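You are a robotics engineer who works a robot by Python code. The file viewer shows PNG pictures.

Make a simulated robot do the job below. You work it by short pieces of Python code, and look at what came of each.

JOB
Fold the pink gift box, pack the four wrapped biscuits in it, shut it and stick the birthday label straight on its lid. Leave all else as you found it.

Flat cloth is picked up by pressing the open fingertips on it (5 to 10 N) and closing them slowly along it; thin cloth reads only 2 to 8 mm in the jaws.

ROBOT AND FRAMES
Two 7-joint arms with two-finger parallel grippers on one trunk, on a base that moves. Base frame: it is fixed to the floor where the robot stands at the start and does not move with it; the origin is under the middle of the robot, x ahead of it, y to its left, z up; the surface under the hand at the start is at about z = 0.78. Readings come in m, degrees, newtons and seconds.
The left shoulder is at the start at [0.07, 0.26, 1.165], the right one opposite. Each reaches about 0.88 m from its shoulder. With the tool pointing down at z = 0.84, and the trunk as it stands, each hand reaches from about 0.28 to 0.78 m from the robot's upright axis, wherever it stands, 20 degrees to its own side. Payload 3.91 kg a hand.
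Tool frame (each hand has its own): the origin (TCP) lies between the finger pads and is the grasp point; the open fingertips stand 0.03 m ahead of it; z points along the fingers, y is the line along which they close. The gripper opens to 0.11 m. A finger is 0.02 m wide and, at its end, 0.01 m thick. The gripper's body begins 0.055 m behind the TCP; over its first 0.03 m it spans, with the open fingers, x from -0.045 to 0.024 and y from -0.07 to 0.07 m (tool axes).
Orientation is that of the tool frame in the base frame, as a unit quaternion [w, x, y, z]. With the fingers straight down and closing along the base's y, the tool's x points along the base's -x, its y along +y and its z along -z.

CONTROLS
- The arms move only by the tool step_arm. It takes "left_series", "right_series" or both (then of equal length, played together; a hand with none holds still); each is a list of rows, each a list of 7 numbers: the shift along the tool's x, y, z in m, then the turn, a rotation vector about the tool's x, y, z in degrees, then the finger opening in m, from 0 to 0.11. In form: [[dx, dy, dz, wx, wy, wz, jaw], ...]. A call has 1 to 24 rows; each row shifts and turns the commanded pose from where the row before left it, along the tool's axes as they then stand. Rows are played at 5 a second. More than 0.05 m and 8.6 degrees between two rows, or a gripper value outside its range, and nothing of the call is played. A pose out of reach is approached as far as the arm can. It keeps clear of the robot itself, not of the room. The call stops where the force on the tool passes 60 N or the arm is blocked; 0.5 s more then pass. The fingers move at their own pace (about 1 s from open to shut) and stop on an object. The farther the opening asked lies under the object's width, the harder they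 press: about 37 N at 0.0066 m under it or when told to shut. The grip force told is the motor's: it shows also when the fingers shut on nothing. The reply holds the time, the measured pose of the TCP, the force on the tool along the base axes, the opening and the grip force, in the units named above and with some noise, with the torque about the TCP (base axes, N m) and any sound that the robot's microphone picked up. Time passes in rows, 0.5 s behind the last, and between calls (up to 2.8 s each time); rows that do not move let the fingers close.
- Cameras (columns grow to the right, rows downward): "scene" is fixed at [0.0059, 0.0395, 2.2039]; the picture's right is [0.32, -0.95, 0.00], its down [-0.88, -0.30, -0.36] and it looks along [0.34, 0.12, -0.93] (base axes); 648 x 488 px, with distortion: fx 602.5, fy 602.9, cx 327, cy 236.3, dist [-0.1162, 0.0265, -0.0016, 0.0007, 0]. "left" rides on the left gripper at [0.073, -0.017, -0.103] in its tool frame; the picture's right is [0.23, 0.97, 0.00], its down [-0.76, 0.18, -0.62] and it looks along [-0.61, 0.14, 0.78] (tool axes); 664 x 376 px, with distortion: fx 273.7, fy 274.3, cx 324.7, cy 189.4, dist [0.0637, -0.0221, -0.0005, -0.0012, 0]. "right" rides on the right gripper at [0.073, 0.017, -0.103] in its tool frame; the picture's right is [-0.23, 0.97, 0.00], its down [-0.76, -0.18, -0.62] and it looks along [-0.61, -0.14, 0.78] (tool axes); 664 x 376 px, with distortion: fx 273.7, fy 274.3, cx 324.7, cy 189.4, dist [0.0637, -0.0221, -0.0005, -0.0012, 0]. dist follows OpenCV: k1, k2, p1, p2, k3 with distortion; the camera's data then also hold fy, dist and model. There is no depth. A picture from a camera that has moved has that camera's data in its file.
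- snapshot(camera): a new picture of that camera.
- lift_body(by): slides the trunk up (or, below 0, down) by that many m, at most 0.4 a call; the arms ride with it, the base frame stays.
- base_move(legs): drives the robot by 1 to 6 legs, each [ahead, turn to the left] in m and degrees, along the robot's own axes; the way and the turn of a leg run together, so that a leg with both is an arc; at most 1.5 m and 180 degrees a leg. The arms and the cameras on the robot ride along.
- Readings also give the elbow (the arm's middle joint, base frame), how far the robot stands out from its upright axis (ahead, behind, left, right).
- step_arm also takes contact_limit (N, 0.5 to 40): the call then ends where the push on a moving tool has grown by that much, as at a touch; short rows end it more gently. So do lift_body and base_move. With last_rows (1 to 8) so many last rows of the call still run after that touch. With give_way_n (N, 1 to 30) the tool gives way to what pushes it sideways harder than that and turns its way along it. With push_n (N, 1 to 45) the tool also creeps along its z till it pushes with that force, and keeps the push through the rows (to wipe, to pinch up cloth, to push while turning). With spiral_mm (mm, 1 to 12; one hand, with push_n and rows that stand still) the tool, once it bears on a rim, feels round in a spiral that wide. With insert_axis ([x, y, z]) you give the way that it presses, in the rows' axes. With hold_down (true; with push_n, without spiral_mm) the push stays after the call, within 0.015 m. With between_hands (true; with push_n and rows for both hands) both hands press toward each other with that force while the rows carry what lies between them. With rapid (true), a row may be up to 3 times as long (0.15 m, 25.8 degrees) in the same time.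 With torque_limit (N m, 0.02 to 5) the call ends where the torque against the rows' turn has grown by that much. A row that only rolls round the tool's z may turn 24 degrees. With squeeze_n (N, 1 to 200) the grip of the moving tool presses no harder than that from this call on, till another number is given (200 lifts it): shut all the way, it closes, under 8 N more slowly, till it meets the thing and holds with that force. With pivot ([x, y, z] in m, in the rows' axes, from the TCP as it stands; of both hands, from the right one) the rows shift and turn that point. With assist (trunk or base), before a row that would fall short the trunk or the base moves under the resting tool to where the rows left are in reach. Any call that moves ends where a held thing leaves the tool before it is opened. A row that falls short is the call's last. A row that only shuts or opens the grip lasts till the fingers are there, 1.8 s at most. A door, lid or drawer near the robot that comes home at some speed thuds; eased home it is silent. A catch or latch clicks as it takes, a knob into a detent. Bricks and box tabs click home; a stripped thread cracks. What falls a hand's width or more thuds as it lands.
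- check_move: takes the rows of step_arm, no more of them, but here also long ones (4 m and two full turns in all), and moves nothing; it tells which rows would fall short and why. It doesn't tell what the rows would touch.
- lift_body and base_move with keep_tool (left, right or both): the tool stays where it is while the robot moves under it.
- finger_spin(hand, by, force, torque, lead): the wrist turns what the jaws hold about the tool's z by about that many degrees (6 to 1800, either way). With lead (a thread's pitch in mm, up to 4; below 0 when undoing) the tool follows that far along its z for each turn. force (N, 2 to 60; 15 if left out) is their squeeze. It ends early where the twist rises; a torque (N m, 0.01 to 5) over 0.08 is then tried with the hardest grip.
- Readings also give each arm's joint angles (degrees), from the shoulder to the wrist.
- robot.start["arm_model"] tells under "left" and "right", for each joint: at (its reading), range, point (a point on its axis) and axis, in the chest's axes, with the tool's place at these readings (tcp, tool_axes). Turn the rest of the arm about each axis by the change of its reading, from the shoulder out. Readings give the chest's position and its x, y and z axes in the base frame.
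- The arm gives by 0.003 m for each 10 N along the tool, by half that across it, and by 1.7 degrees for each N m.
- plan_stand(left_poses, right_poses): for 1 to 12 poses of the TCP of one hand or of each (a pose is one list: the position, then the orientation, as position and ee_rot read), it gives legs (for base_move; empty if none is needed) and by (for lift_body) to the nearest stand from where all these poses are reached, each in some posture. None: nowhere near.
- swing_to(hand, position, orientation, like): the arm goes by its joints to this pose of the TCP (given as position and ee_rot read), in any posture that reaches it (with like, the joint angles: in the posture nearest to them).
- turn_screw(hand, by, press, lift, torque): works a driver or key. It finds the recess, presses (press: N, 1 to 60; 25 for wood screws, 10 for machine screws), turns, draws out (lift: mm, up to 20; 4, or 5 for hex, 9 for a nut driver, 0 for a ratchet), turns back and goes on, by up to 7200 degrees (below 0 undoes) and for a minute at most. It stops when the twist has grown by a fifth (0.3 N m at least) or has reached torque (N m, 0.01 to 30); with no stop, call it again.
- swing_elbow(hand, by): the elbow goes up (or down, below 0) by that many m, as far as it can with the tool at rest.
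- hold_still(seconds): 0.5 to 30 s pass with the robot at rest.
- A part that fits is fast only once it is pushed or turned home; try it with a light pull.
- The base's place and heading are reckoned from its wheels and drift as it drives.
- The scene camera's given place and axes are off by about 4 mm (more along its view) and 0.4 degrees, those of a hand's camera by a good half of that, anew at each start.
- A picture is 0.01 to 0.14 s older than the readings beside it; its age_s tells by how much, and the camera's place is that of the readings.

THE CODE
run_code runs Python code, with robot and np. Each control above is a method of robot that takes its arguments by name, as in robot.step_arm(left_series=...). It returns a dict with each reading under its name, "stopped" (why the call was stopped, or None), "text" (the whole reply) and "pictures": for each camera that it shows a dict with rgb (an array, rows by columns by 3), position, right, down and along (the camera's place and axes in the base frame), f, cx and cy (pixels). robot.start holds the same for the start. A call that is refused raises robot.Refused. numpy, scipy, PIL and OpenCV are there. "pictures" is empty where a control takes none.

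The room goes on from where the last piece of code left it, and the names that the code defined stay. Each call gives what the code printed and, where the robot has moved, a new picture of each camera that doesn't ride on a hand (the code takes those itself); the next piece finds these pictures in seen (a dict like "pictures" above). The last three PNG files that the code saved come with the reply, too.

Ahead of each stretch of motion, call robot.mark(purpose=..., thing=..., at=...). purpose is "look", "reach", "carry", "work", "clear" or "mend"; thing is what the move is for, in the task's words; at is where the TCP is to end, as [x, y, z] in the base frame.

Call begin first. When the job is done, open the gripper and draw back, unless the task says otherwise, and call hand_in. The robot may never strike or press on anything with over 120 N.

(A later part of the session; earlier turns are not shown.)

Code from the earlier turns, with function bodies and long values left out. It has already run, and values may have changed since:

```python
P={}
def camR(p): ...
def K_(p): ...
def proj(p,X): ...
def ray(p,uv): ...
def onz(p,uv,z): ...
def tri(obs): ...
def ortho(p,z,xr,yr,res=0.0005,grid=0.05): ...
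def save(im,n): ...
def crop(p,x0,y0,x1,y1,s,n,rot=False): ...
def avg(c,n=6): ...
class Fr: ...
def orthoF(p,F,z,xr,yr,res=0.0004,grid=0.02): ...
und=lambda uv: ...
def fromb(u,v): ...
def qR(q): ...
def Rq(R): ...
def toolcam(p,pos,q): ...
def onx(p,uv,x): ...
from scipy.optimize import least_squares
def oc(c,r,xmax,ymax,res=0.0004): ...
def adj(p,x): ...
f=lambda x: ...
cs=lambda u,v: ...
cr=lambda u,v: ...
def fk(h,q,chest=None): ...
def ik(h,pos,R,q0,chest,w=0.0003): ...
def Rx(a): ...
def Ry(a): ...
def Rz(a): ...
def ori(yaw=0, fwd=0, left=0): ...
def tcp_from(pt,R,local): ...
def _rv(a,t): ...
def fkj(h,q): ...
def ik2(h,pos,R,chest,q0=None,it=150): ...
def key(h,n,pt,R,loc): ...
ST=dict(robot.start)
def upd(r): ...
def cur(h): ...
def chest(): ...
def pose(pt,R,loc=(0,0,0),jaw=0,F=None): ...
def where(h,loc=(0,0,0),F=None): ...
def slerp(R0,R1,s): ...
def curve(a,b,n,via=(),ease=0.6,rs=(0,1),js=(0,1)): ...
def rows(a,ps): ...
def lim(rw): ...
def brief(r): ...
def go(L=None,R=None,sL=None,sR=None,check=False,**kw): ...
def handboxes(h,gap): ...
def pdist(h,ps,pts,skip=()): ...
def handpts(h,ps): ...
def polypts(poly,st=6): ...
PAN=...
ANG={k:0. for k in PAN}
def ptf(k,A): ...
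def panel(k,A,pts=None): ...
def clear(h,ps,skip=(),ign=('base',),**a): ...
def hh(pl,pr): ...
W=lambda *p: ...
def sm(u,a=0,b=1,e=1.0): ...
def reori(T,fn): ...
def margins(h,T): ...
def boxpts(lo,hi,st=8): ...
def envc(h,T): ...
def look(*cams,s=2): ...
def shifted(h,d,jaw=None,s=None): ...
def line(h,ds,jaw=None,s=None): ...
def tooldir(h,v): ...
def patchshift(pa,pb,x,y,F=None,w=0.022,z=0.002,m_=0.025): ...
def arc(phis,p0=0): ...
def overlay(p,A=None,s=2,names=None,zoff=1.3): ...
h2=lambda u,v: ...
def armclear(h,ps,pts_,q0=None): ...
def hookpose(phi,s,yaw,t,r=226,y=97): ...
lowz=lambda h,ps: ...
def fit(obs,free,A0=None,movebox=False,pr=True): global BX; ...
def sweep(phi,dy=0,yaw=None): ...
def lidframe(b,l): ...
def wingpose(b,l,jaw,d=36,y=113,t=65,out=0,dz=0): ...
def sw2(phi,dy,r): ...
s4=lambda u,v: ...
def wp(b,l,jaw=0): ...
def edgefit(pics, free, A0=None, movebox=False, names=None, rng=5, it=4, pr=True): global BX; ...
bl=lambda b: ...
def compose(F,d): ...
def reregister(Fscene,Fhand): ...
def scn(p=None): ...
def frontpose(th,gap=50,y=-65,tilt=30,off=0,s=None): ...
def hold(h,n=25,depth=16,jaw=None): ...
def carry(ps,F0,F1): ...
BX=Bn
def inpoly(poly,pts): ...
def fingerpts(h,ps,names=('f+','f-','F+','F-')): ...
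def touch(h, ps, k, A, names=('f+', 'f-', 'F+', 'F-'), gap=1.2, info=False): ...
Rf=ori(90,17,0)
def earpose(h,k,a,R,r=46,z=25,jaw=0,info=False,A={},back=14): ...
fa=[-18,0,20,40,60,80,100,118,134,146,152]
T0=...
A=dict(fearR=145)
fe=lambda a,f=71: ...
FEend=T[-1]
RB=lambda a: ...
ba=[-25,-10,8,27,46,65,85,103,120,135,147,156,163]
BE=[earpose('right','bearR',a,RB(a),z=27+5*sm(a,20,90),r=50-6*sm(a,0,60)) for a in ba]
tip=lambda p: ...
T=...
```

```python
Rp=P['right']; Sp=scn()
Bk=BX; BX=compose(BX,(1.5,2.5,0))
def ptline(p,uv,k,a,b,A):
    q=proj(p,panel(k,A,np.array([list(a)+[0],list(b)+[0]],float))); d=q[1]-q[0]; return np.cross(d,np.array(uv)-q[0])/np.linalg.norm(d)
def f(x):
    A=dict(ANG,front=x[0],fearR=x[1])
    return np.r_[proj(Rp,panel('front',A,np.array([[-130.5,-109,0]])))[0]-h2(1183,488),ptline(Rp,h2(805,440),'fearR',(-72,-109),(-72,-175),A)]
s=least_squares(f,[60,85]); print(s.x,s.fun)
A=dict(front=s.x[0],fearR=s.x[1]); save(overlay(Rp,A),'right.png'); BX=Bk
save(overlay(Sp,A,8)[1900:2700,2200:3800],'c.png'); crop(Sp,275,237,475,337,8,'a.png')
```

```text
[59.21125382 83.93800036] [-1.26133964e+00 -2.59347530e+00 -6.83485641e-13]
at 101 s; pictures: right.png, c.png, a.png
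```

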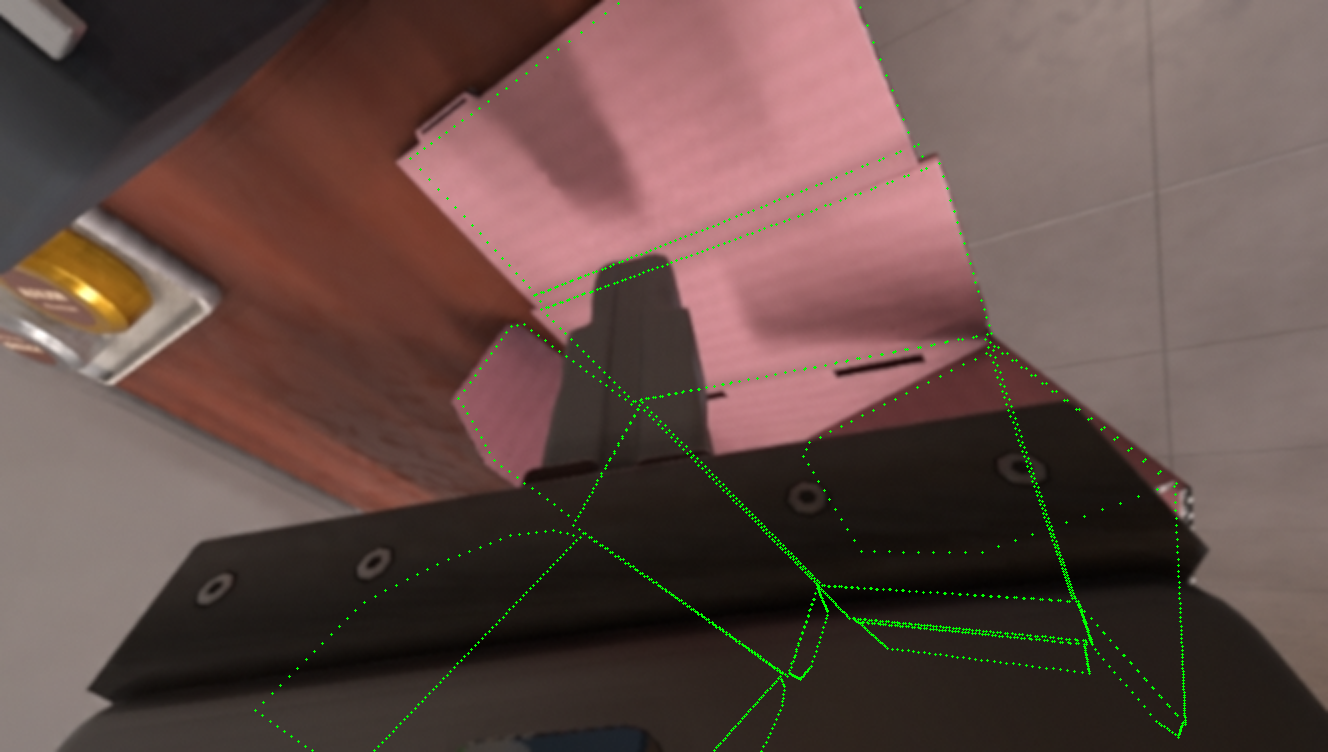

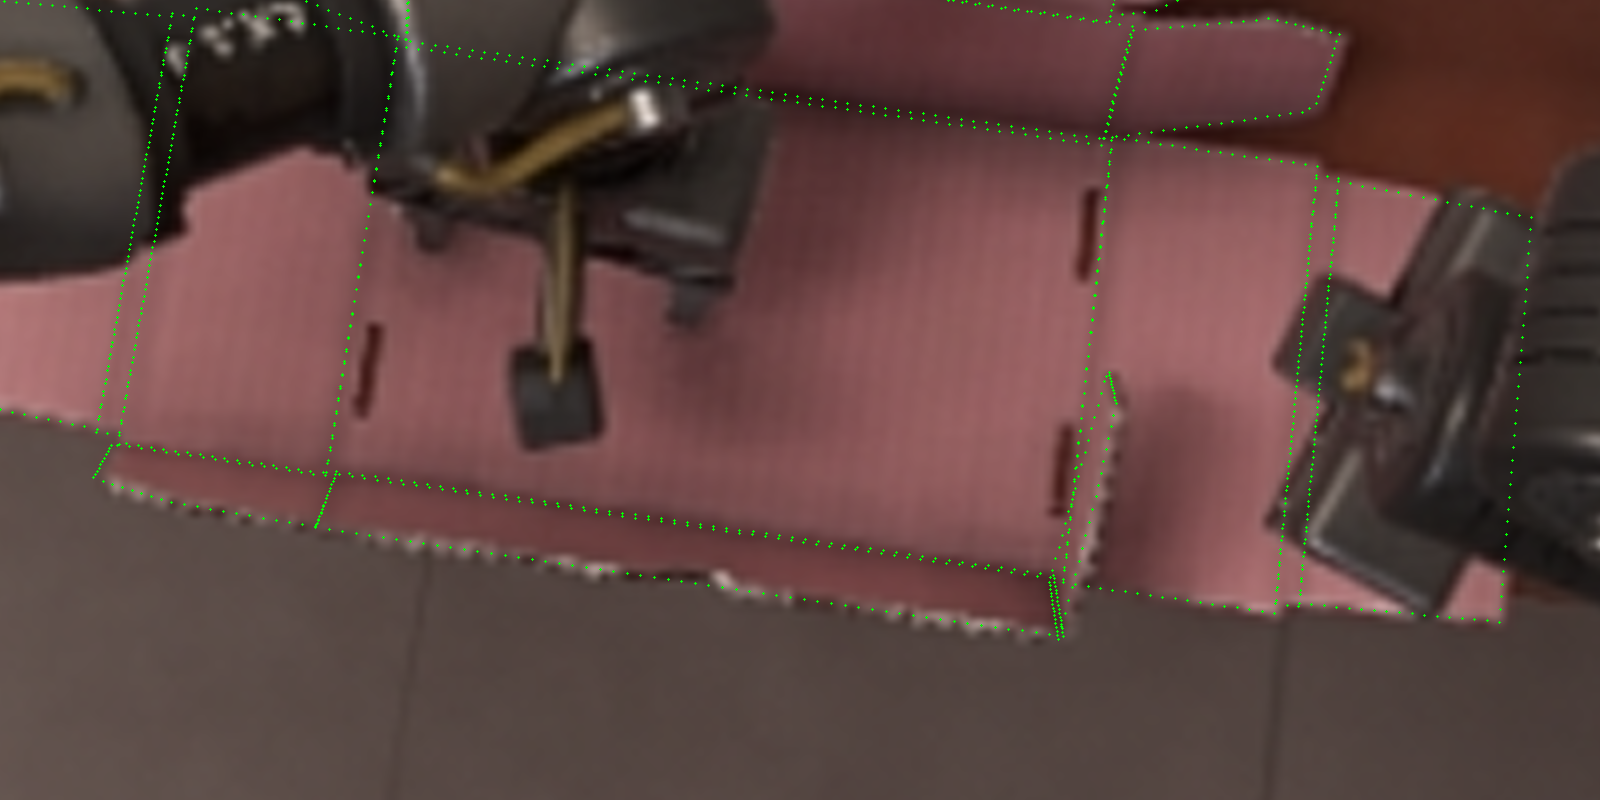

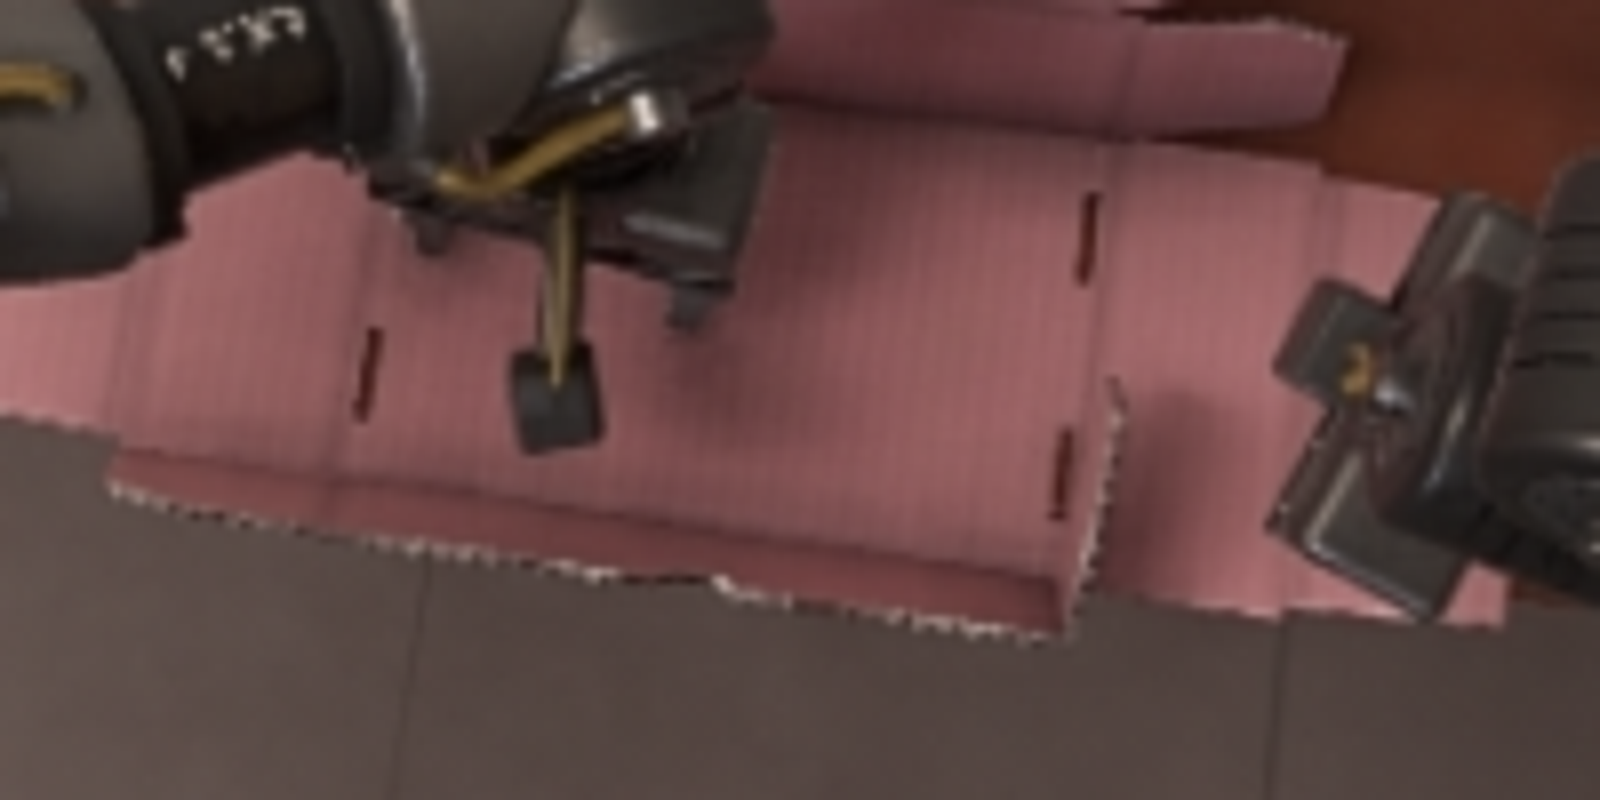

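```python
BX=compose(BX,(1.0,1.5,0)); ANG.update(front=59.5,fearR=84.)
RB=lambda a: Rz(15)@ori(0,32-16*sm(a,-20,80),8+10*sm(a,20,120))
be=lambda a,**k: earpose('right','bearR',a,RB(a),z=27-16*sm(a,80,155),r=57-12*sm(a,-20,60),**k)
ba=[-25,-10,8,27,46,65,85,103,120,135,148,158,164,164]
BE=[be(a,info=a>100) for a in ba]
a0=cur('right'); R0=BX.R.T@a0[1]
pts=[(32,-197,34),(58,-203,33),(85,-205,31),(108,-203,28),(127,-194,25),(137,-177,23),(136,-160,22)]
T0=[pose(p,slerp(R0,RB(-25),(i+1)/7.5),[0,0,30],0) for i,p in enumerate(pts)]
print([clear('right',p,ign=('base',))[0] for p in T0+BE[:1]],envc('right',T0+BE),lim(rows(a0,T0+BE)),[float(lowz('right',p)) for p in BE],min(hh(cur('left'),p) for p in BE),tip(BE[0]))
print(clear('right',BE[-1],ign=('base','bearR'),bearR=164)); go(R=T0+BE,check=True)
```

```text
bearR 103 contact [  89. -151.] shift 1.8
bearR 120 contact [  84. -154.] shift 1.4
bearR 135 contact [  81. -157.] shift 1.8
bearR 148 contact [  80. -159.] shift 2.8
bearR 158 contact [  81. -161.] shift 3.9
bearR 164 contact [  78. -145.] shift 3.7
bearR 164 contact [  78. -145.] shift 3.7
[(28.0, 'f+', 'inR'), (26.9, 'f+', 'inR'), (25.0, 'f+', 'inR'), (17.6, 'f+', 'bearR'), (17.6, 'F+', 'bearR'), (7.2, 'F+', 'bearR'), (4.2, 'F+', 'bearR'), (3.4, 'F+', 'bearR')] (16.7, 'disp', 5) (np.float64(0.0311), np.float64(8.03)) [15.4, 14.2, 15.0, 17.1, 20.1, 22.1, 21.9, 18.0, 12.6, 8.1, 5.3, 4.6, 4.6, 4.6] (np.float64(16.7), 'body') [ 136. -146.   22.]
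[(11.2, 'f-', 'back'), (14.8, 'body', 'wingR')]
right_series 21 (np.float64(0.0311), np.float64(8.03))
every row is in reach
at 101 s; pictures: scene
```

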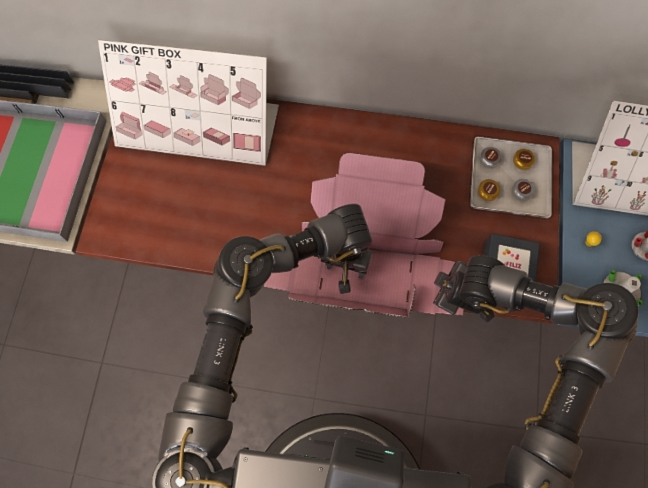

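```python
import inspect
print(ANG)
print(len(T0),len(BE))
look('scene','left','right')
```

```text
{'base': 0.0, 'front': 59.5, 'back': np.float64(74.41914761895039), 'lid': np.float64(-24.437601000223943), 'tuck': 0.0, 'wingL': 0.0, 'bearL': np.float64(-15.523348130651668), 'fearL': 0.0, 'sideL': 0.0, 'topL': 0.0, 'inL': 0.0, 'wingR': 0.0, 'bearR': np.float64(-18.452609222434983), 'fearR': 84.0, 'sideR': 0.0, 'topR': 0.0, 'inR': 0.0}
7 14
at 101 s; pictures: scene.png, left.png, right.png
```

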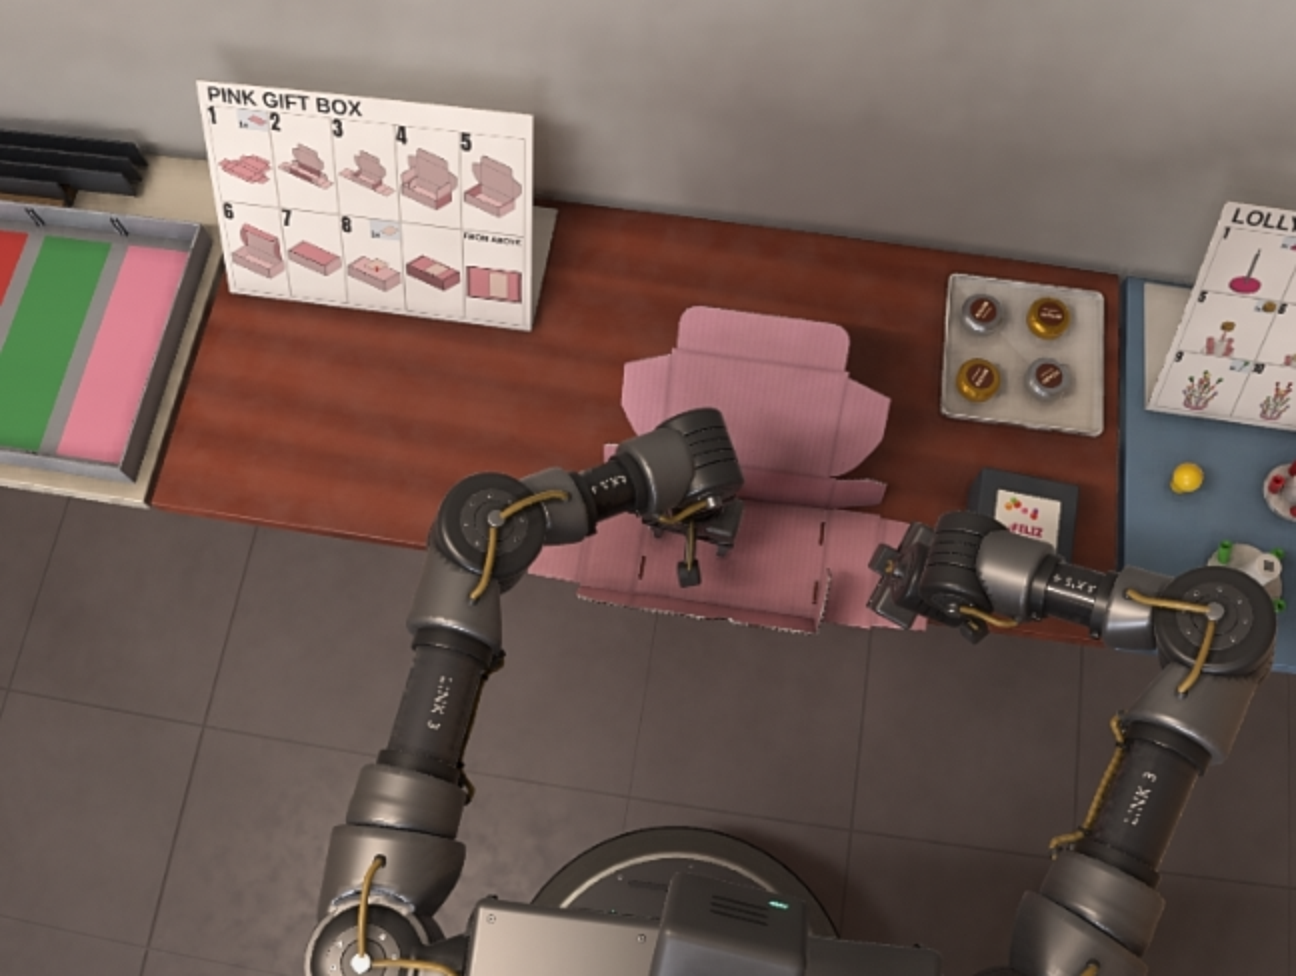

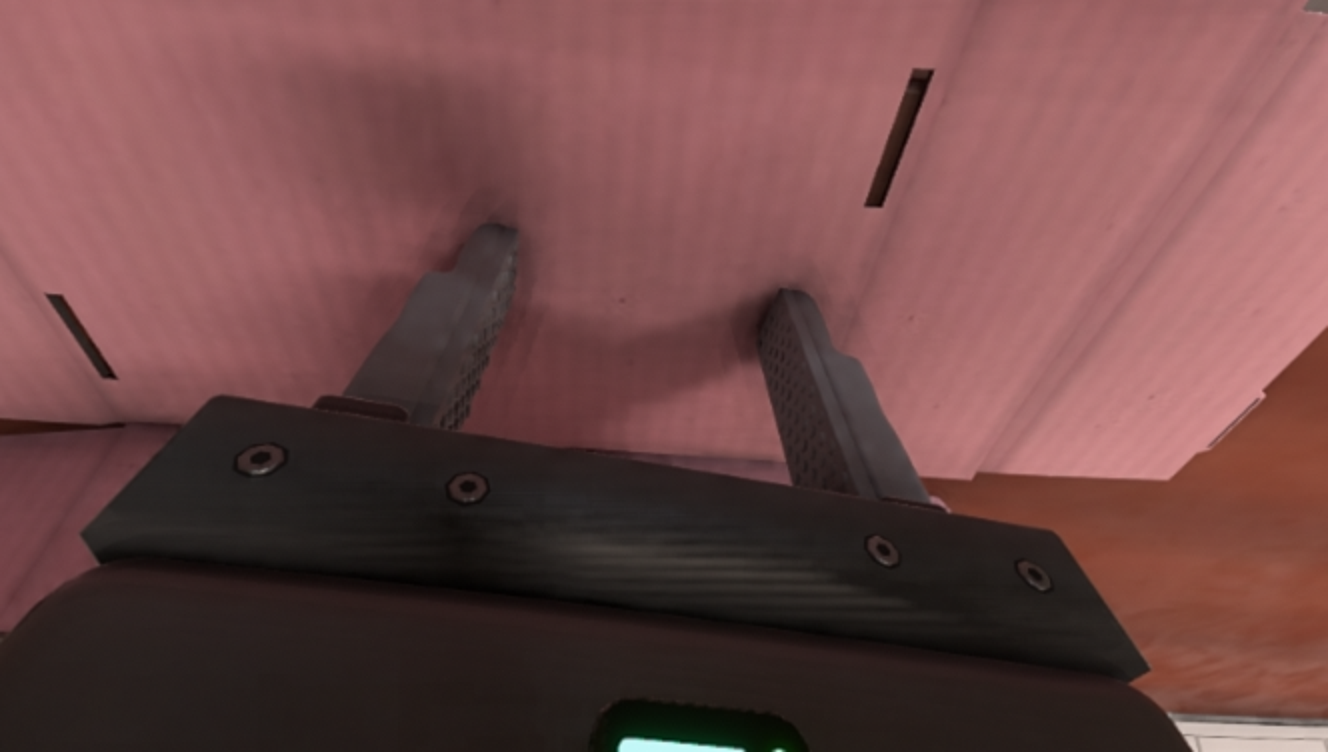

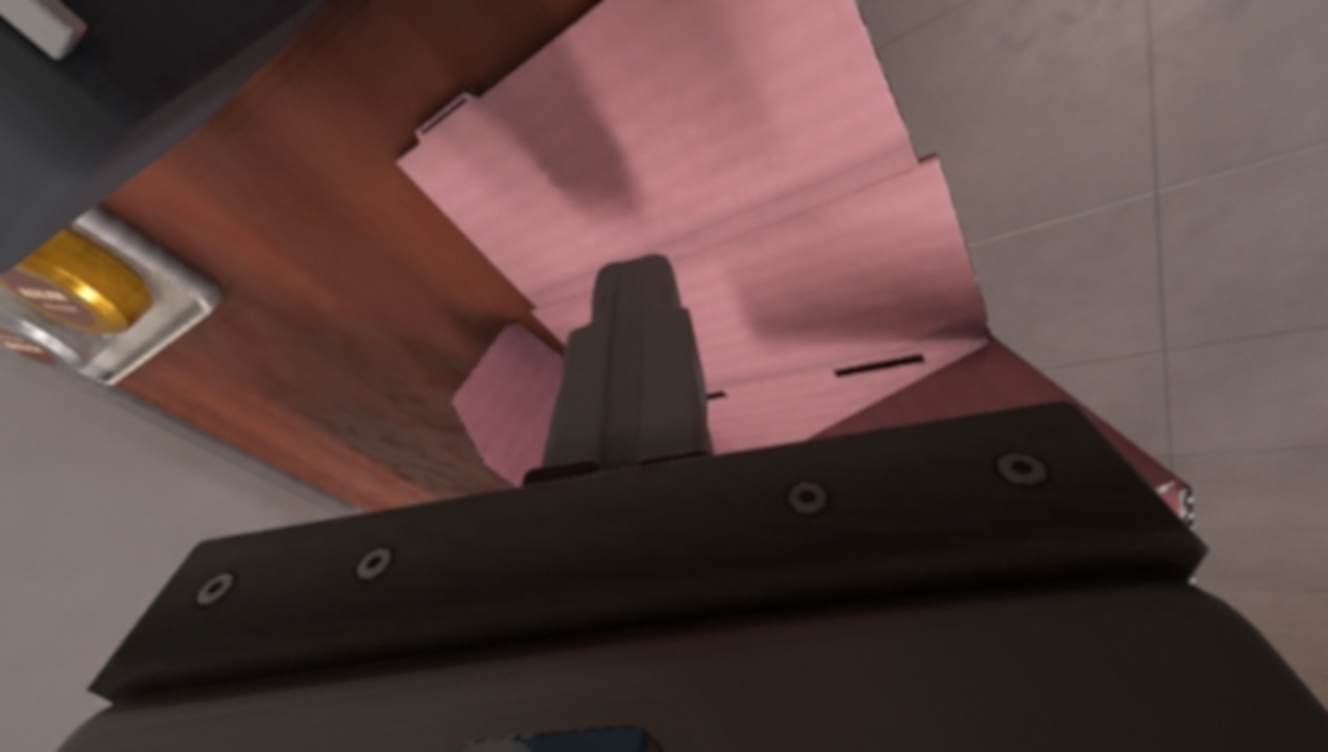

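```python
print(PAN)
for p in T0+BE: print(np.round(BX.l(p[0])*1000,1), np.round(tip(p),1))
```

```text
{'base': (None, None, None, [(-68.5, -112), (72.5, -112), (72.5, 112), (-68.5, 112)]), 'front': ('base', (-68.5, 0), (0, 1), [(-68.5, -109), (-130.5, -109), (-130.5, 109), (-68.5, 109)]), 'back': ('base', (72, 0), (0, -1), [(72, -109), (135, -109), (135, 109), (72, 109)]), 'lid': ('back', (135, 0), (0, -1), [(135, -102), (273, -102), (273, 102), (135, 102)]), 'tuck': ('lid', (273, 0), (0, -1), [(273, -97), (312, -97), (326, -90), (331, -78), (331, 78), (326, 90), (312, 97), (273, 97)]), 'wingL': ('lid', (0, 102), (1, 0), [(137, 102), (141, 115), (152, 129), (175, 144), (199, 155), (249, 155), (267, 102)]), 'bearL': ('back', (0, 109), (1, 0), [(76, 109), (76, 173), (80, 177), (117, 177), (130, 152), (133, 109)]), 'fearL': ('front', (0, 109), (1, 0), [(-72.5, 109), (-72.5, 173), (-76.5, 177), (-113.5, 177), (-126.5, 152), (-129.5, 109)]), 'sideL': ('base', (0, 112), (1, 0), [(-69.5, 112), (73.5, 112), (73.5, 176), (-69.5, 176)]), 'topL': ('sideL', (0, 176), (1, 0), [(-66.5, 176), (70.5, 176), (70.5, 183), (-66.5, 183)]), 'inL': ('topL', (0, 183), (1, 0), [(-65.5, 183), (69.5, 183), (66.5, 243.5), (-62.5, 243.5)]), 'wingR': ('lid', (0, -102), (-1, 0), [(137, -102), (141, -115), (152, -129), (175, -144), (199, -155), (249, -155), (267, -102)]), 'bearR': ('back', (0, -109), (-1, 0), [(76, -109), (76, -173), (80, -177), (117, -177), (130, -152), (133, -109)]), 'fearR': ('front', (0, -109), (-1, 0), [(-72.5, -109), (-72.5, -173), (-76.5, -177), (-113.5, -177), (-126.5, -152), (-129.5, -109)]), 'sideR': ('base', (0, -112), (-1, 0), [(-69.5, -112), (73.5, -112), (73.5, -176), (-69.5, -176)]), 'topR': ('sideR', (0, -176), (-1, 0), [(-66.5, -176), (70.5, -176), (70.5, -183), (-66.5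, -183)]), 'inR': ('topR', (0, -183), (-1, 0), [(-65.5, -183), (69.5, -183), (66.5, -243.5), (-62.5, -243.5)])}
[  21.2 -200.4   61.8] [  32. -197.   34.]
[  46.9 -207.3   60.5] [  58. -203.   33.]
[  73.4 -210.1   58.2] [  85. -205.   31.]
[  95.9 -208.8   54.8] [ 108. -203.   28.]
[ 114.3 -200.4   51.4] [ 127. -194.   25.]
[ 123.7 -184.    49. ] [ 137. -177.   23.]
[ 121.9 -167.4   47.5] [ 136. -160.   22.]
[ 121.1 -153.5   47.1] [ 136. -146.   22.]
[ 112.3 -165.5   45.9] [ 127. -158.   21.]
[  94.2 -174.5   47. ] [ 107. -167.   21.]
[  73.7 -174.8   49.5] [  85. -168.   23.]
[  53.2 -165.9   52.8] [  62. -159.   25.]
[  36.8 -150.2   54.9] [  44. -142.   27.]
[  27.6 -133.2   54.7] [  34. -124.   27.]
[  24.1 -121.2   50.8] [  30. -111.   23.]
[  24.1 -108.1   45.4] [ 30. -97.  18.]
[ 27.8 -96.5  40.9] [ 34. -86.  13.]
[ 34.4 -87.5  38.2] [ 40. -77.  11.]
[ 41.6 -81.8  37.5] [ 47. -71.  10.]
[ 45.7 -79.3  37.5] [ 51. -69.  10.]
[ 45.7 -79.3  37.5] [ 51. -69.  10.]
at 101 s; pictures: none, as the robot has not moved
```

```python
robot.mark(purpose='work',thing='pink gift box right back ear (fold in)',at=[float(v) for v in BE[-1][0]])
r=go(R=T0+BE)
look('right','left')
```

```text
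t 105.1 stopped None
right joints allow a turn about the tool's z of: [40.0, -330.0]
  left tcp [ 8.1 52.  31.2] F [-0.5  1.1 23.7] T [ 0.03  0.07 -0.06] gap 0.07 grip 0.1 q [  88    1 -108   65  -73    5  146]
  right tcp [ 47.  -78.3  38.4] F [-0.7 -0.3  0. ] T [-0.01 -0.02  0.01] gap 0.0002 grip 27.5 q [  83   20 -100   81  -53   -4  139]
at 105 s; pictures: scene, right.png, left.png
```

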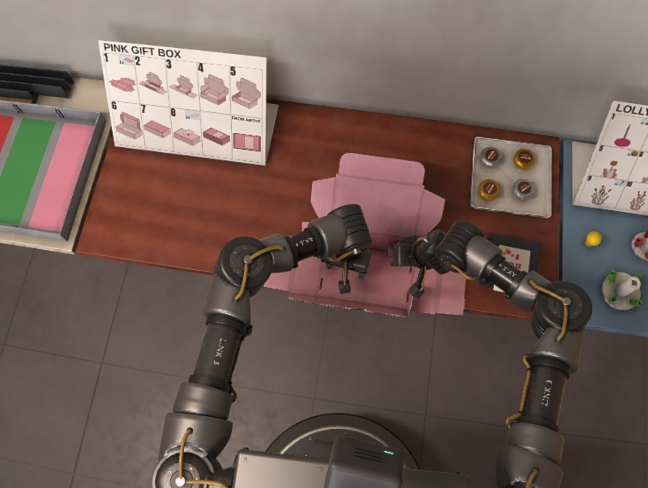

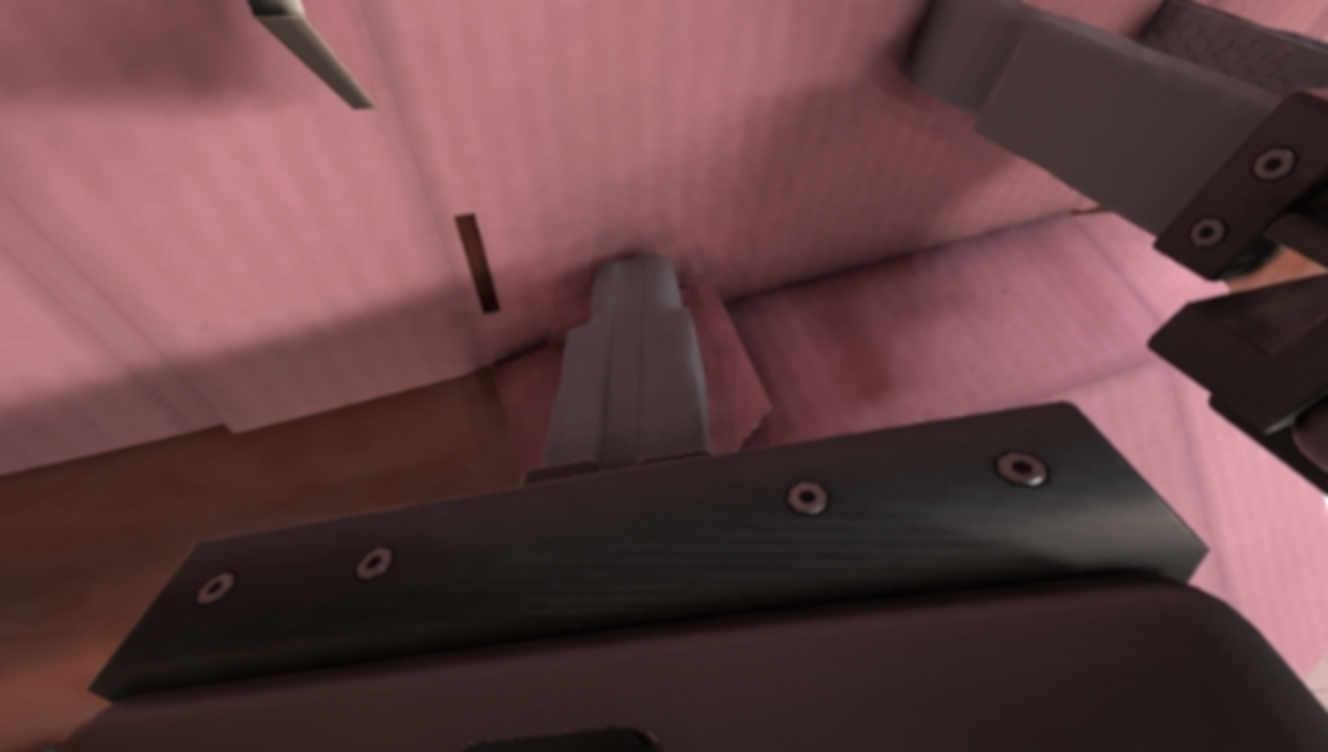

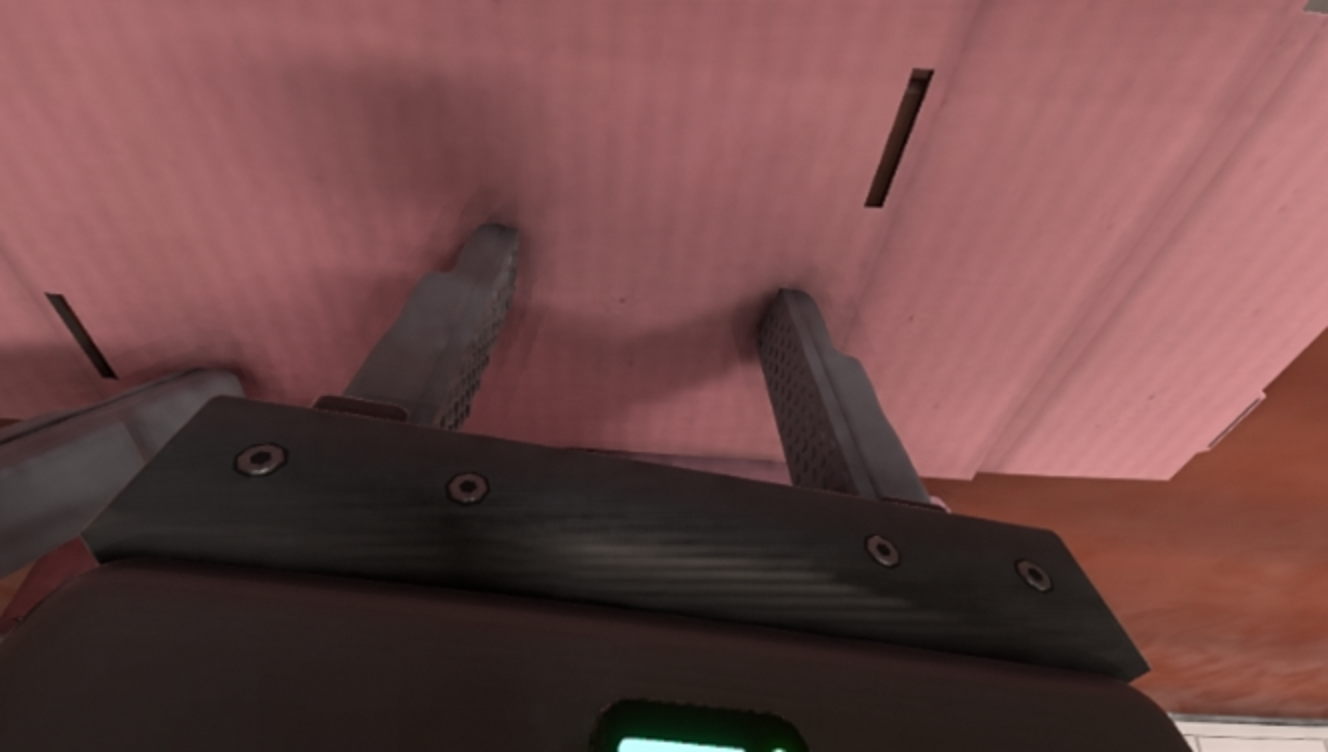

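```python
p=P['right']
save(overlay(p,dict(bearR=164),names=['base','back','bearR','sideR','lid']),'a.png')
q=scn(); im=overlay(q,dict(bearR=164),s=4); save(im[450:1350,950:2000],'b.png')
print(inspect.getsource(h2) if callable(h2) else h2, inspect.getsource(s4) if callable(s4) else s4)
```

```text
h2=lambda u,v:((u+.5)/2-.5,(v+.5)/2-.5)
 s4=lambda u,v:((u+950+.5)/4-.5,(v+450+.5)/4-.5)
at 105 s; pictures: a.png, b.png
```

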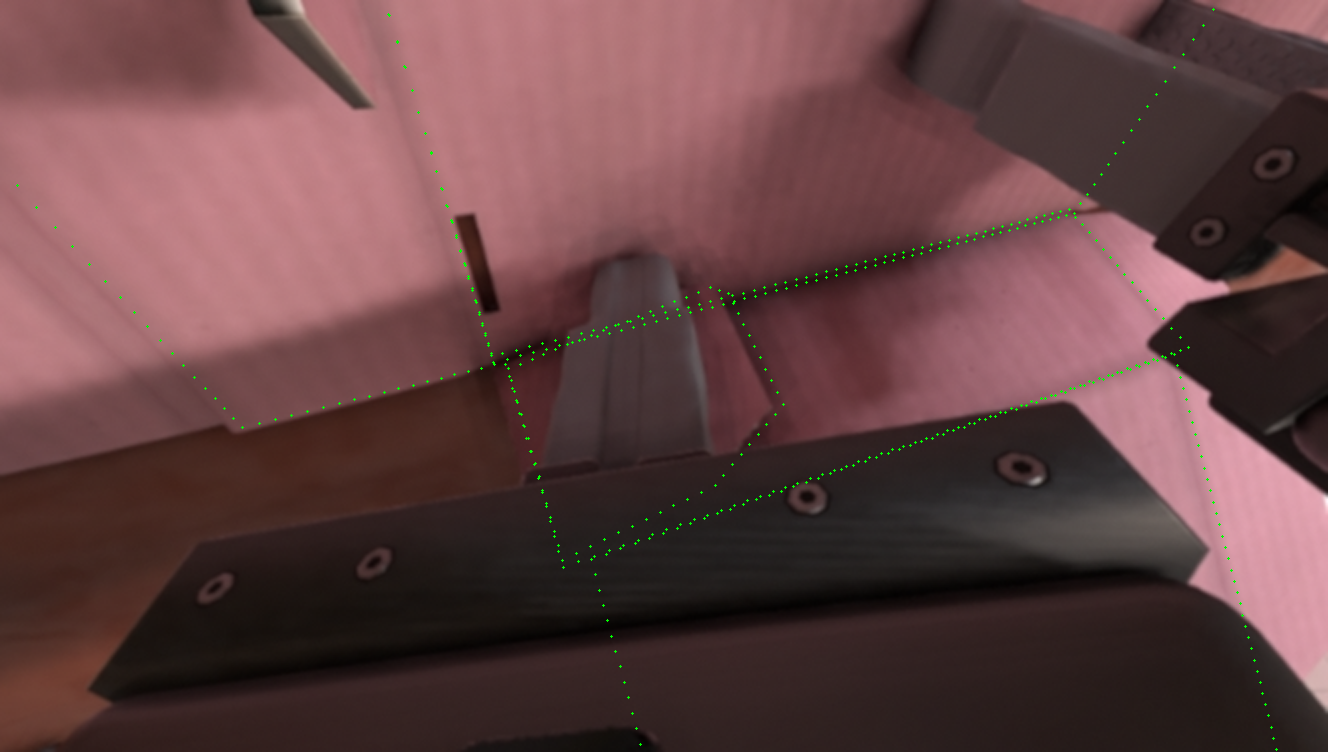

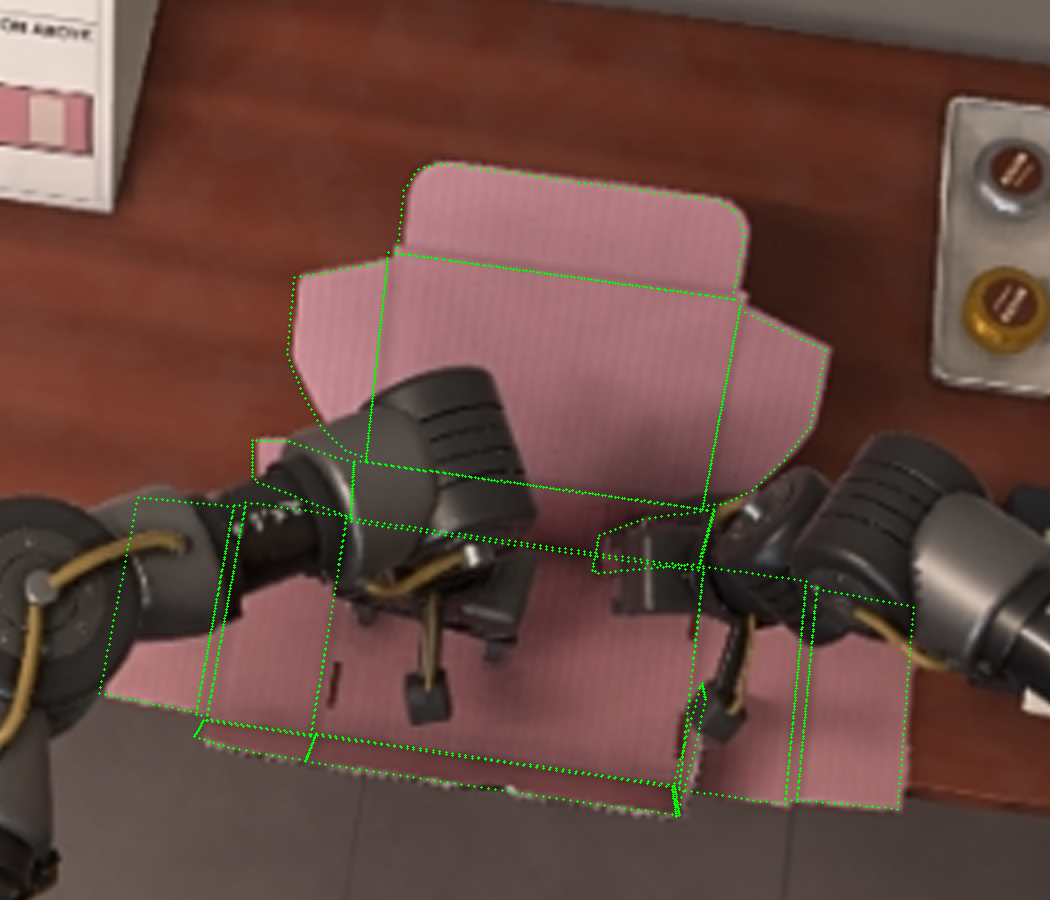

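```python
ANG['bearR']=82.
RH=Rz(15)@ori(0,30,8)
REL=[be(a) for a in (152,134,114,94,74)]
def pushf(a,y=-88,z=42,R=RH):
    x=-68.5-z/np.tan(np.radians(a))-20
    return touch('right',pose([x,y,z],R,[0,0,30],0),'front',dict(front=a))
tp=lambda pt,R,j=0: pose(pt,R,[0,0,30],j)
f0=pushf(52)
way=[tp([0,-139,30],slerp(RB(74),RH,.15)),tp([-38,-143,32],slerp(RB(74),RH,.45)),tp([-78,-140,33],slerp(RB(74),RH,.75)),tp([-108,-128,34],RH),tp([-119,-106,35],RH)]
FP=[f0]+[pushf(a) for a in (64,76,85,88)]
T=REL+way+FP
for p in T: print(tip(p),lowz('right',p),clear('right',p),hh(cur('left'),p))
print(envc('right',T),margins('right',T))
go(R=T,check=True);
```

```text
[ 43. -74.  10.] 4.9 [(5.0, 'F-', 'bearR'), (19.5, 'f-', 'back')] (np.float64(21.5), 'body')
[ 33. -87.  14.] 8.3 [(-3.1, 'F-', 'bearR'), (17.2, 'f-', 'sideR')] (np.float64(31.2), 'body')
[  29. -102.   20.] 14.6 [(-4.2, 'F-', 'bearR'), (13.6, 'f-', 'sideR')] (np.float64(46.7), 'body')
[  31. -117.   25.] 20.3 [(-4.5, 'f+', 'bearR'), (19.5, 'f-', 'sideR')] (np.float64(59.1), 'body')
[  38. -132.   27.] 22.4 [(8.3, 'f+', 'bearR'), (21.6, 'f-', 'sideR')] (np.float64(69.2), 'body')
[   0. -139.   30.] 25.0 [(11.2, 'f+', 'bearR'), (18.4, 'f+', 'fearR')] (np.float64(79.8), 'body')
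[ -38. -143.   32.] 26.5 [(18.6, 'f+', 'fearR'), (25.6, 'f-', 'sideR')] (np.float64(89.0), 'body')
[ -78. -140.   33.] 27.1 [(19.2, 'f+', 'fearR'), (23.2, 'f+', 'front')] (np.float64(104.5), 'body')
[-108. -128.   34.] 27.8 [(12.4, 'f+', 'front'), (12.5, 'f+', 'fearR')] (np.float64(116.6), 'cam')
[-119. -106.   35.] 28.8 [(15.4, 'f-', 'front'), (15.4, 'f-', 'fearR')] (np.float64(99.8), 'cam')
[-118.  -88.   45.] 38.5 [(9.2, 'f-', 'front'), (16.1, 'f-', 'fearR')] (np.float64(83.3), 'cam')
[-104.  -88.   45.] 38.4 [(-2.8, 'f-', 'front'), (10.9, 'f-', 'fearR')] (np.float64(77.2), 'cam')
[-92. -88.  44.] 37.5 [(-4.1, 'f+', 'front'), (7.8, 'f-', 'fearR')] (np.float64(73.9), 'cam')
[-85. -88.  43.] 36.5 [(-3.2, 'f+', 'front'), (5.8, 'f-', 'fearR')] (np.float64(72.6), 'cam')
[-82. -88.  42.] 36.1 [(-1.3, 'f+', 'front'), (4.4, 'F-', 'fearR')] (np.float64(72.3), 'cam')
(54.6, 'disp', 4) ([31, 30, 30, 30, 30, 24, 18, 7, -7, -16, -20, -14, -10, -7, -6], array([  87.,   21., -106.,  125.,  -68.,  -41.,  178.]))
right_series 15 (np.float64(0.0423), np.float64(4.48))
right hand would fall short: row 9, 10, 11 (row 9: joint 7 at its end (1 is at the shoulder); short by 0.01 m and 1.0 degrees; the last pose is in reach with the trunk moved by -0.05 m; with assist the robot looks for a place from which the rows are in reach)
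at 105 s; pictures: scene
```

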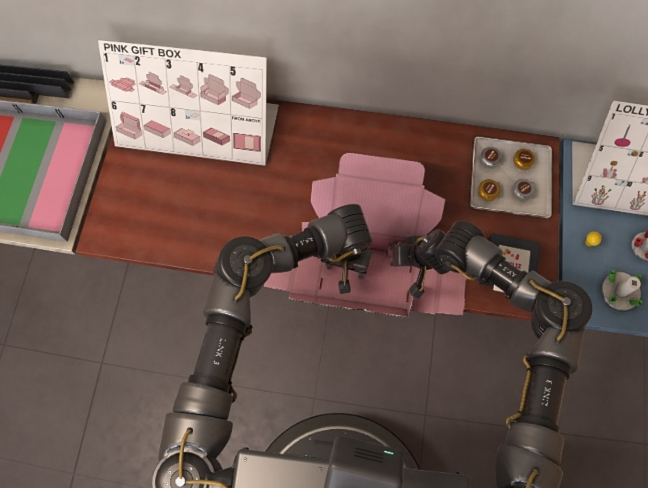

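```python
def mq(h,p,q0=None):
    q,e,m,_=ik2(h,p[0],p[1],chest(),q0=np.array(ST[h+'_joint angles'],float) if q0 is None else q0,it=120); return (int(m) if e<1 else -99),q.round(0)
for nm,pt in (('front',[-119,-100,40]),('hook',[-60,-212,-10]),('mid',[-50,-185,65]),('top',[-40,-110,100]),('roll',[0,-95,100]),('end',[0,-108,12])):
    print(nm)
    for yaw in (0,15,30,45,60):
        print('  ',yaw,[ (f,l,mq('right',tp(pt,Rz(yaw)@ori(0,f,l)))[0]) for f in (0,15,30,40) for l in (0,15)])
```

```text
front
   0 [(0, 0, -14), (0, 15, -6), (15, 0, -99), (15, 15, -19), (30, 0, -99), (30, 15, -99), (40, 0, -99), (40, 15, -99)]
   15 [(0, 0, -1), (0, 15, 9), (15, 0, -12), (15, 15, 2), (30, 0, -99), (30, 15, -3), (40, 0, -99), (40, 15, -7)]
   30 [(0, 0, 11), (0, 15, 23), (15, 0, 5), (15, 15, 21), (30, 0, 1), (30, 15, 13), (40, 0, 1), (40, 15, 10)]
   45 [(0, 0, 24), (0, 15, 29), (15, 0, 21), (15, 15, 26), (30, 0, 13), (30, 15, 18), (40, 0, 10), (40, 15, 14)]
   60 [(0, 0, 25), (0, 15, 28), (15, 0, 22), (15, 15, 30), (30, 0, 16), (30, 15, 24), (40, 0, 14), (40, 15, 21)]
hook
   0 [(0, 0, 7), (0, 15, 17), (15, 0, 0), (15, 15, 15), (30, 0, -10), (30, 15, 18), (40, 0, -22), (40, 15, 18)]
   15 [(0, 0, 20), (0, 15, 28), (15, 0, 17), (15, 15, 31), (30, 0, 21), (30, 15, 23), (40, 0, 18), (40, 15, 20)]
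   30 [(0, 0, 23), (0, 15, 28), (15, 0, 28), (15, 15, 34), (30, 0, 23), (30, 15, 28), (40, 0, 20), (40, 15, 25)]
   45 [(0, 0, 23), (0, 15, 26), (15, 0, 30), (15, 15, 33), (30, 0, 26), (30, 15, 34), (40, 0, 24), (40, 15, 31)]
   60 [(0, 0, 23), (0, 15, 24), (15, 0, 31), (15, 15, 32), (30, 0, 30), (30, 15, 40), (40, 0, 30), (40, 15, 39)]
mid
   0 [(0, 0, 2), (0, 15, 10), (15, 0, -7), (15, 15, 3), (30, 0, -22), (30, 15, -4), (40, 0, -99), (40, 15, -10)]
   15 [(0, 0, 15), (0, 15, 24), (15, 0, 8), (15, 15, 21), (30, 0, 4), (30, 15, 18), (40, 0, 3), (40, 15, 14)]
   30 [(0, 0, 22), (0, 15, 27), (15, 0, 26), (15, 15, 32), (30, 0, 18), (30, 15, 23), (40, 0, 14), (40, 15, 18)]
   45 [(0, 0, 23), (0, 15, 26), (15, 0, 28), (15, 15, 32), (30, 0, 21), (30, 15, 29), (40, 0, 18), (40, 15, 25)]
   60 [(0, 0, 23), (0, 15, 24), (15, 0, 29), (15, 15, 31), (30, 0, 26), (30, 15, 35), (40, 0, 24), (40, 15, 33)]
top
   0 [(0, 0, -1), (0, 15, 4), (15, 0, -12), (15, 15, -5), (30, 0, -99), (30, 15, -18), (40, 0, -99), (40, 15, -99)]
   15 [(0, 0, 10), (0, 15, 17), (15, 0, 2), (15, 15, 11), (30, 0, -6), (30, 15, 7), (40, 0, -14), (40, 15, 6)]
   30 [(0, 0, 23), (0, 15, 27), (15, 0, 19), (15, 15, 28), (30, 0, 17), (30, 15, 24), (40, 0, 16), (40, 15, 19)]
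   45 [(0, 0, 24), (0, 15, 27), (15, 0, 28), (15, 15, 32), (30, 0, 23), (30, 15, 29), (40, 0, 19), (40, 15, 24)]
   60 [(0, 0, 24), (0, 15, 25), (15, 0, 30), (15, 15, 32), (30, 0, 27), (30, 15, 36), (40, 0, 24), (40, 15, 32)]
roll
   0 [(0, 0, 5), (0, 15, 9), (15, 0, -4), (15, 15, 1), (30, 0, -16), (30, 15, -8), (40, 0, -99), (40, 15, -16)]
   15 [(0, 0, 17), (0, 15, 22), (15, 0, 9), (15, 15, 17), (30, 0, 3), (30, 15, 14), (40, 0, 0), (40, 15, 15)]
   30 [(0, 0, 22), (0, 15, 27), (15, 0, 25), (15, 15, 31), (30, 0, 24), (30, 15, 33), (40, 0, 25), (40, 15, 27)]
   45 [(0, 0, 23), (0, 15, 25), (15, 0, 28), (15, 15, 32), (30, 0, 33), (30, 15, 38), (40, 0, 28), (40, 15, 33)]
   60 [(0, 0, 23), (0, 15, 23), (15, 0, 30), (15, 15, 32), (30, 0, 37), (30, 15, 39), (40, 0, 33), (40, 15, 41)]
end
   0 [(0, 0, 9), (0, 15, 16), (15, 0, 1), (15, 15, 11), (30, 0, -6), (30, 15, 9), (40, 0, -14), (40, 15, 16)]
   15 [(0, 0, 20), (0, 15, 27), (15, 0, 16), (15, 15, 25), (30, 0, 14), (30, 15, 29), (40, 0, 20), (40, 15, 31)]
   30 [(0, 0, 23), (0, 15, 28), (15, 0, 27), (15, 15, 34), (30, 0, 32), (30, 15, 39), (40, 0, 31), (40, 15, 34)]
   45 [(0, 0, 23), (0, 15, 26), (15, 0, 30), (15, 15, 34), (30, 0, 38), (30, 15, 42), (40, 0, 34), (40, 15, 40)]
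   60 [(0, 0, 23), (0, 15, 24), (15, 0, 31), (15, 15, 32), (30, 0, 40), (30, 15, 41), (40, 0, 39), (40, 15, 47)]
at 105 s; pictures: none, as the robot has not moved
```

```python
RH=Rz(36)@ori(0,22,14)
f0=pushf(54,R=RH,y=-86)
way=[tp([0,-140,30],slerp(RB(74),RH,.25)),tp([-38,-143,32],slerp(RB(74),RH,.55)),tp([-78,-140,33],slerp(RB(74),RH,.85)),tp([-107,-128,35],RH),tp([-119,-106,38],RH)]
FP=[f0]+[pushf(a,R=RH,y=-86) for a in (65,76,82,84)]
T=REL+way+FP
for p in T[4:]: print(tip(p),lowz('right',p),clear('right',p),hh(cur('left'),p))
print(envc('right',T),margins('right',T))
r=go(R=T,check=True)
if 'short' not in r['text']:
    robot.mark(purpose='work',thing='pink gift box front wall (push upright)',at=[float(v) for v in T[-1][0]])
    go(R=T); look('right')
    save(overlay(P['right'],dict(front=84),names=['base','front','fearR','bearR','sideR','inR']),'right.png')
    q=scn(); im=overlay(q,dict(front=84),s=4); save(im[450:1350,950:2000],'b.png')
```

```text
[  38. -132.   27.] 22.4 [(8.3, 'f+', 'bearR'), (21.6, 'f-', 'sideR')] (np.float64(69.2), 'body')
[   0. -140.   30.] 24.9 [(12.0, 'f+', 'bearR'), (20.0, 'f+', 'fearR')] (np.float64(82.4), 'body')
[ -38. -143.   32.] 26.6 [(17.5, 'f+', 'fearR'), (25.8, 'f-', 'sideR')] (np.float64(93.4), 'body')
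[ -78. -140.   33.] 27.3 [(17.9, 'f+', 'fearR'), (23.5, 'f+', 'front')] (np.float64(111.7), 'body')
[-107. -128.   35.] 29.2 [(12.7, 'f+', 'front'), (12.7, 'f+', 'fearR')] (np.float64(125.9), 'cam')
[-119. -106.   38.] 32.2 [(9.8, 'f-', 'front'), (10.0, 'f-', 'fearR')] (np.float64(108.7), 'cam')
[-117.  -86.   43.] 37.3 [(6.2, 'f-', 'front'), (16.4, 'F-', 'fearR')] (np.float64(89.8), 'cam')
[-106.  -86.   43.] 36.9 [(-2.9, 'f-', 'front'), (10.4, 'f-', 'fearR')] (np.float64(85.5), 'cam')
[-95. -86.  43.] 37.3 [(-4.1, 'f+', 'front'), (3.9, 'f-', 'fearR')] (np.float64(82.2), 'cam')
[-89. -86.  43.] 37.0 [(-3.0, 'f+', 'front'), (3.1, 'F-', 'fearR')] (np.float64(81.2), 'cam')
[-87. -86.  43.] 36.8 [(-2.4, 'f+', 'front'), (2.2, 'F-', 'fearR')] (np.float64(81.0), 'cam')
(52.7, 'disp', 5) ([31, 30, 30, 30, 30, 31, 33, 26, 20, 19, 20, 22, 24, 25, 26], array([  89.,   30., -107.,  118.,  -50.,  -17.,  140.]))
right_series 15 (np.float64(0.0396), np.float64(6.12))
every row is in reach
t 108.4 stopped None
right joints allow a turn about the tool's z of: [30.0, -320.0]
  left tcp [ 8.1 52.  31.2] F [-0.9 -0.6 25. ] T [ 0.09  0.09 -0.02] gap 0.07 grip 0.1 q [  88    1 -108   66  -73    5  146]
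  right tcp [-93.1 -99.1  68.4] F [-1.1  1.2  1. ] T [-0.01  0.02 -0.02] gap 0.0002 grip 27.9 q [  85   32 -100  118  -55  -18  139]
at 108 s; pictures: scene, right.png, b.png
```

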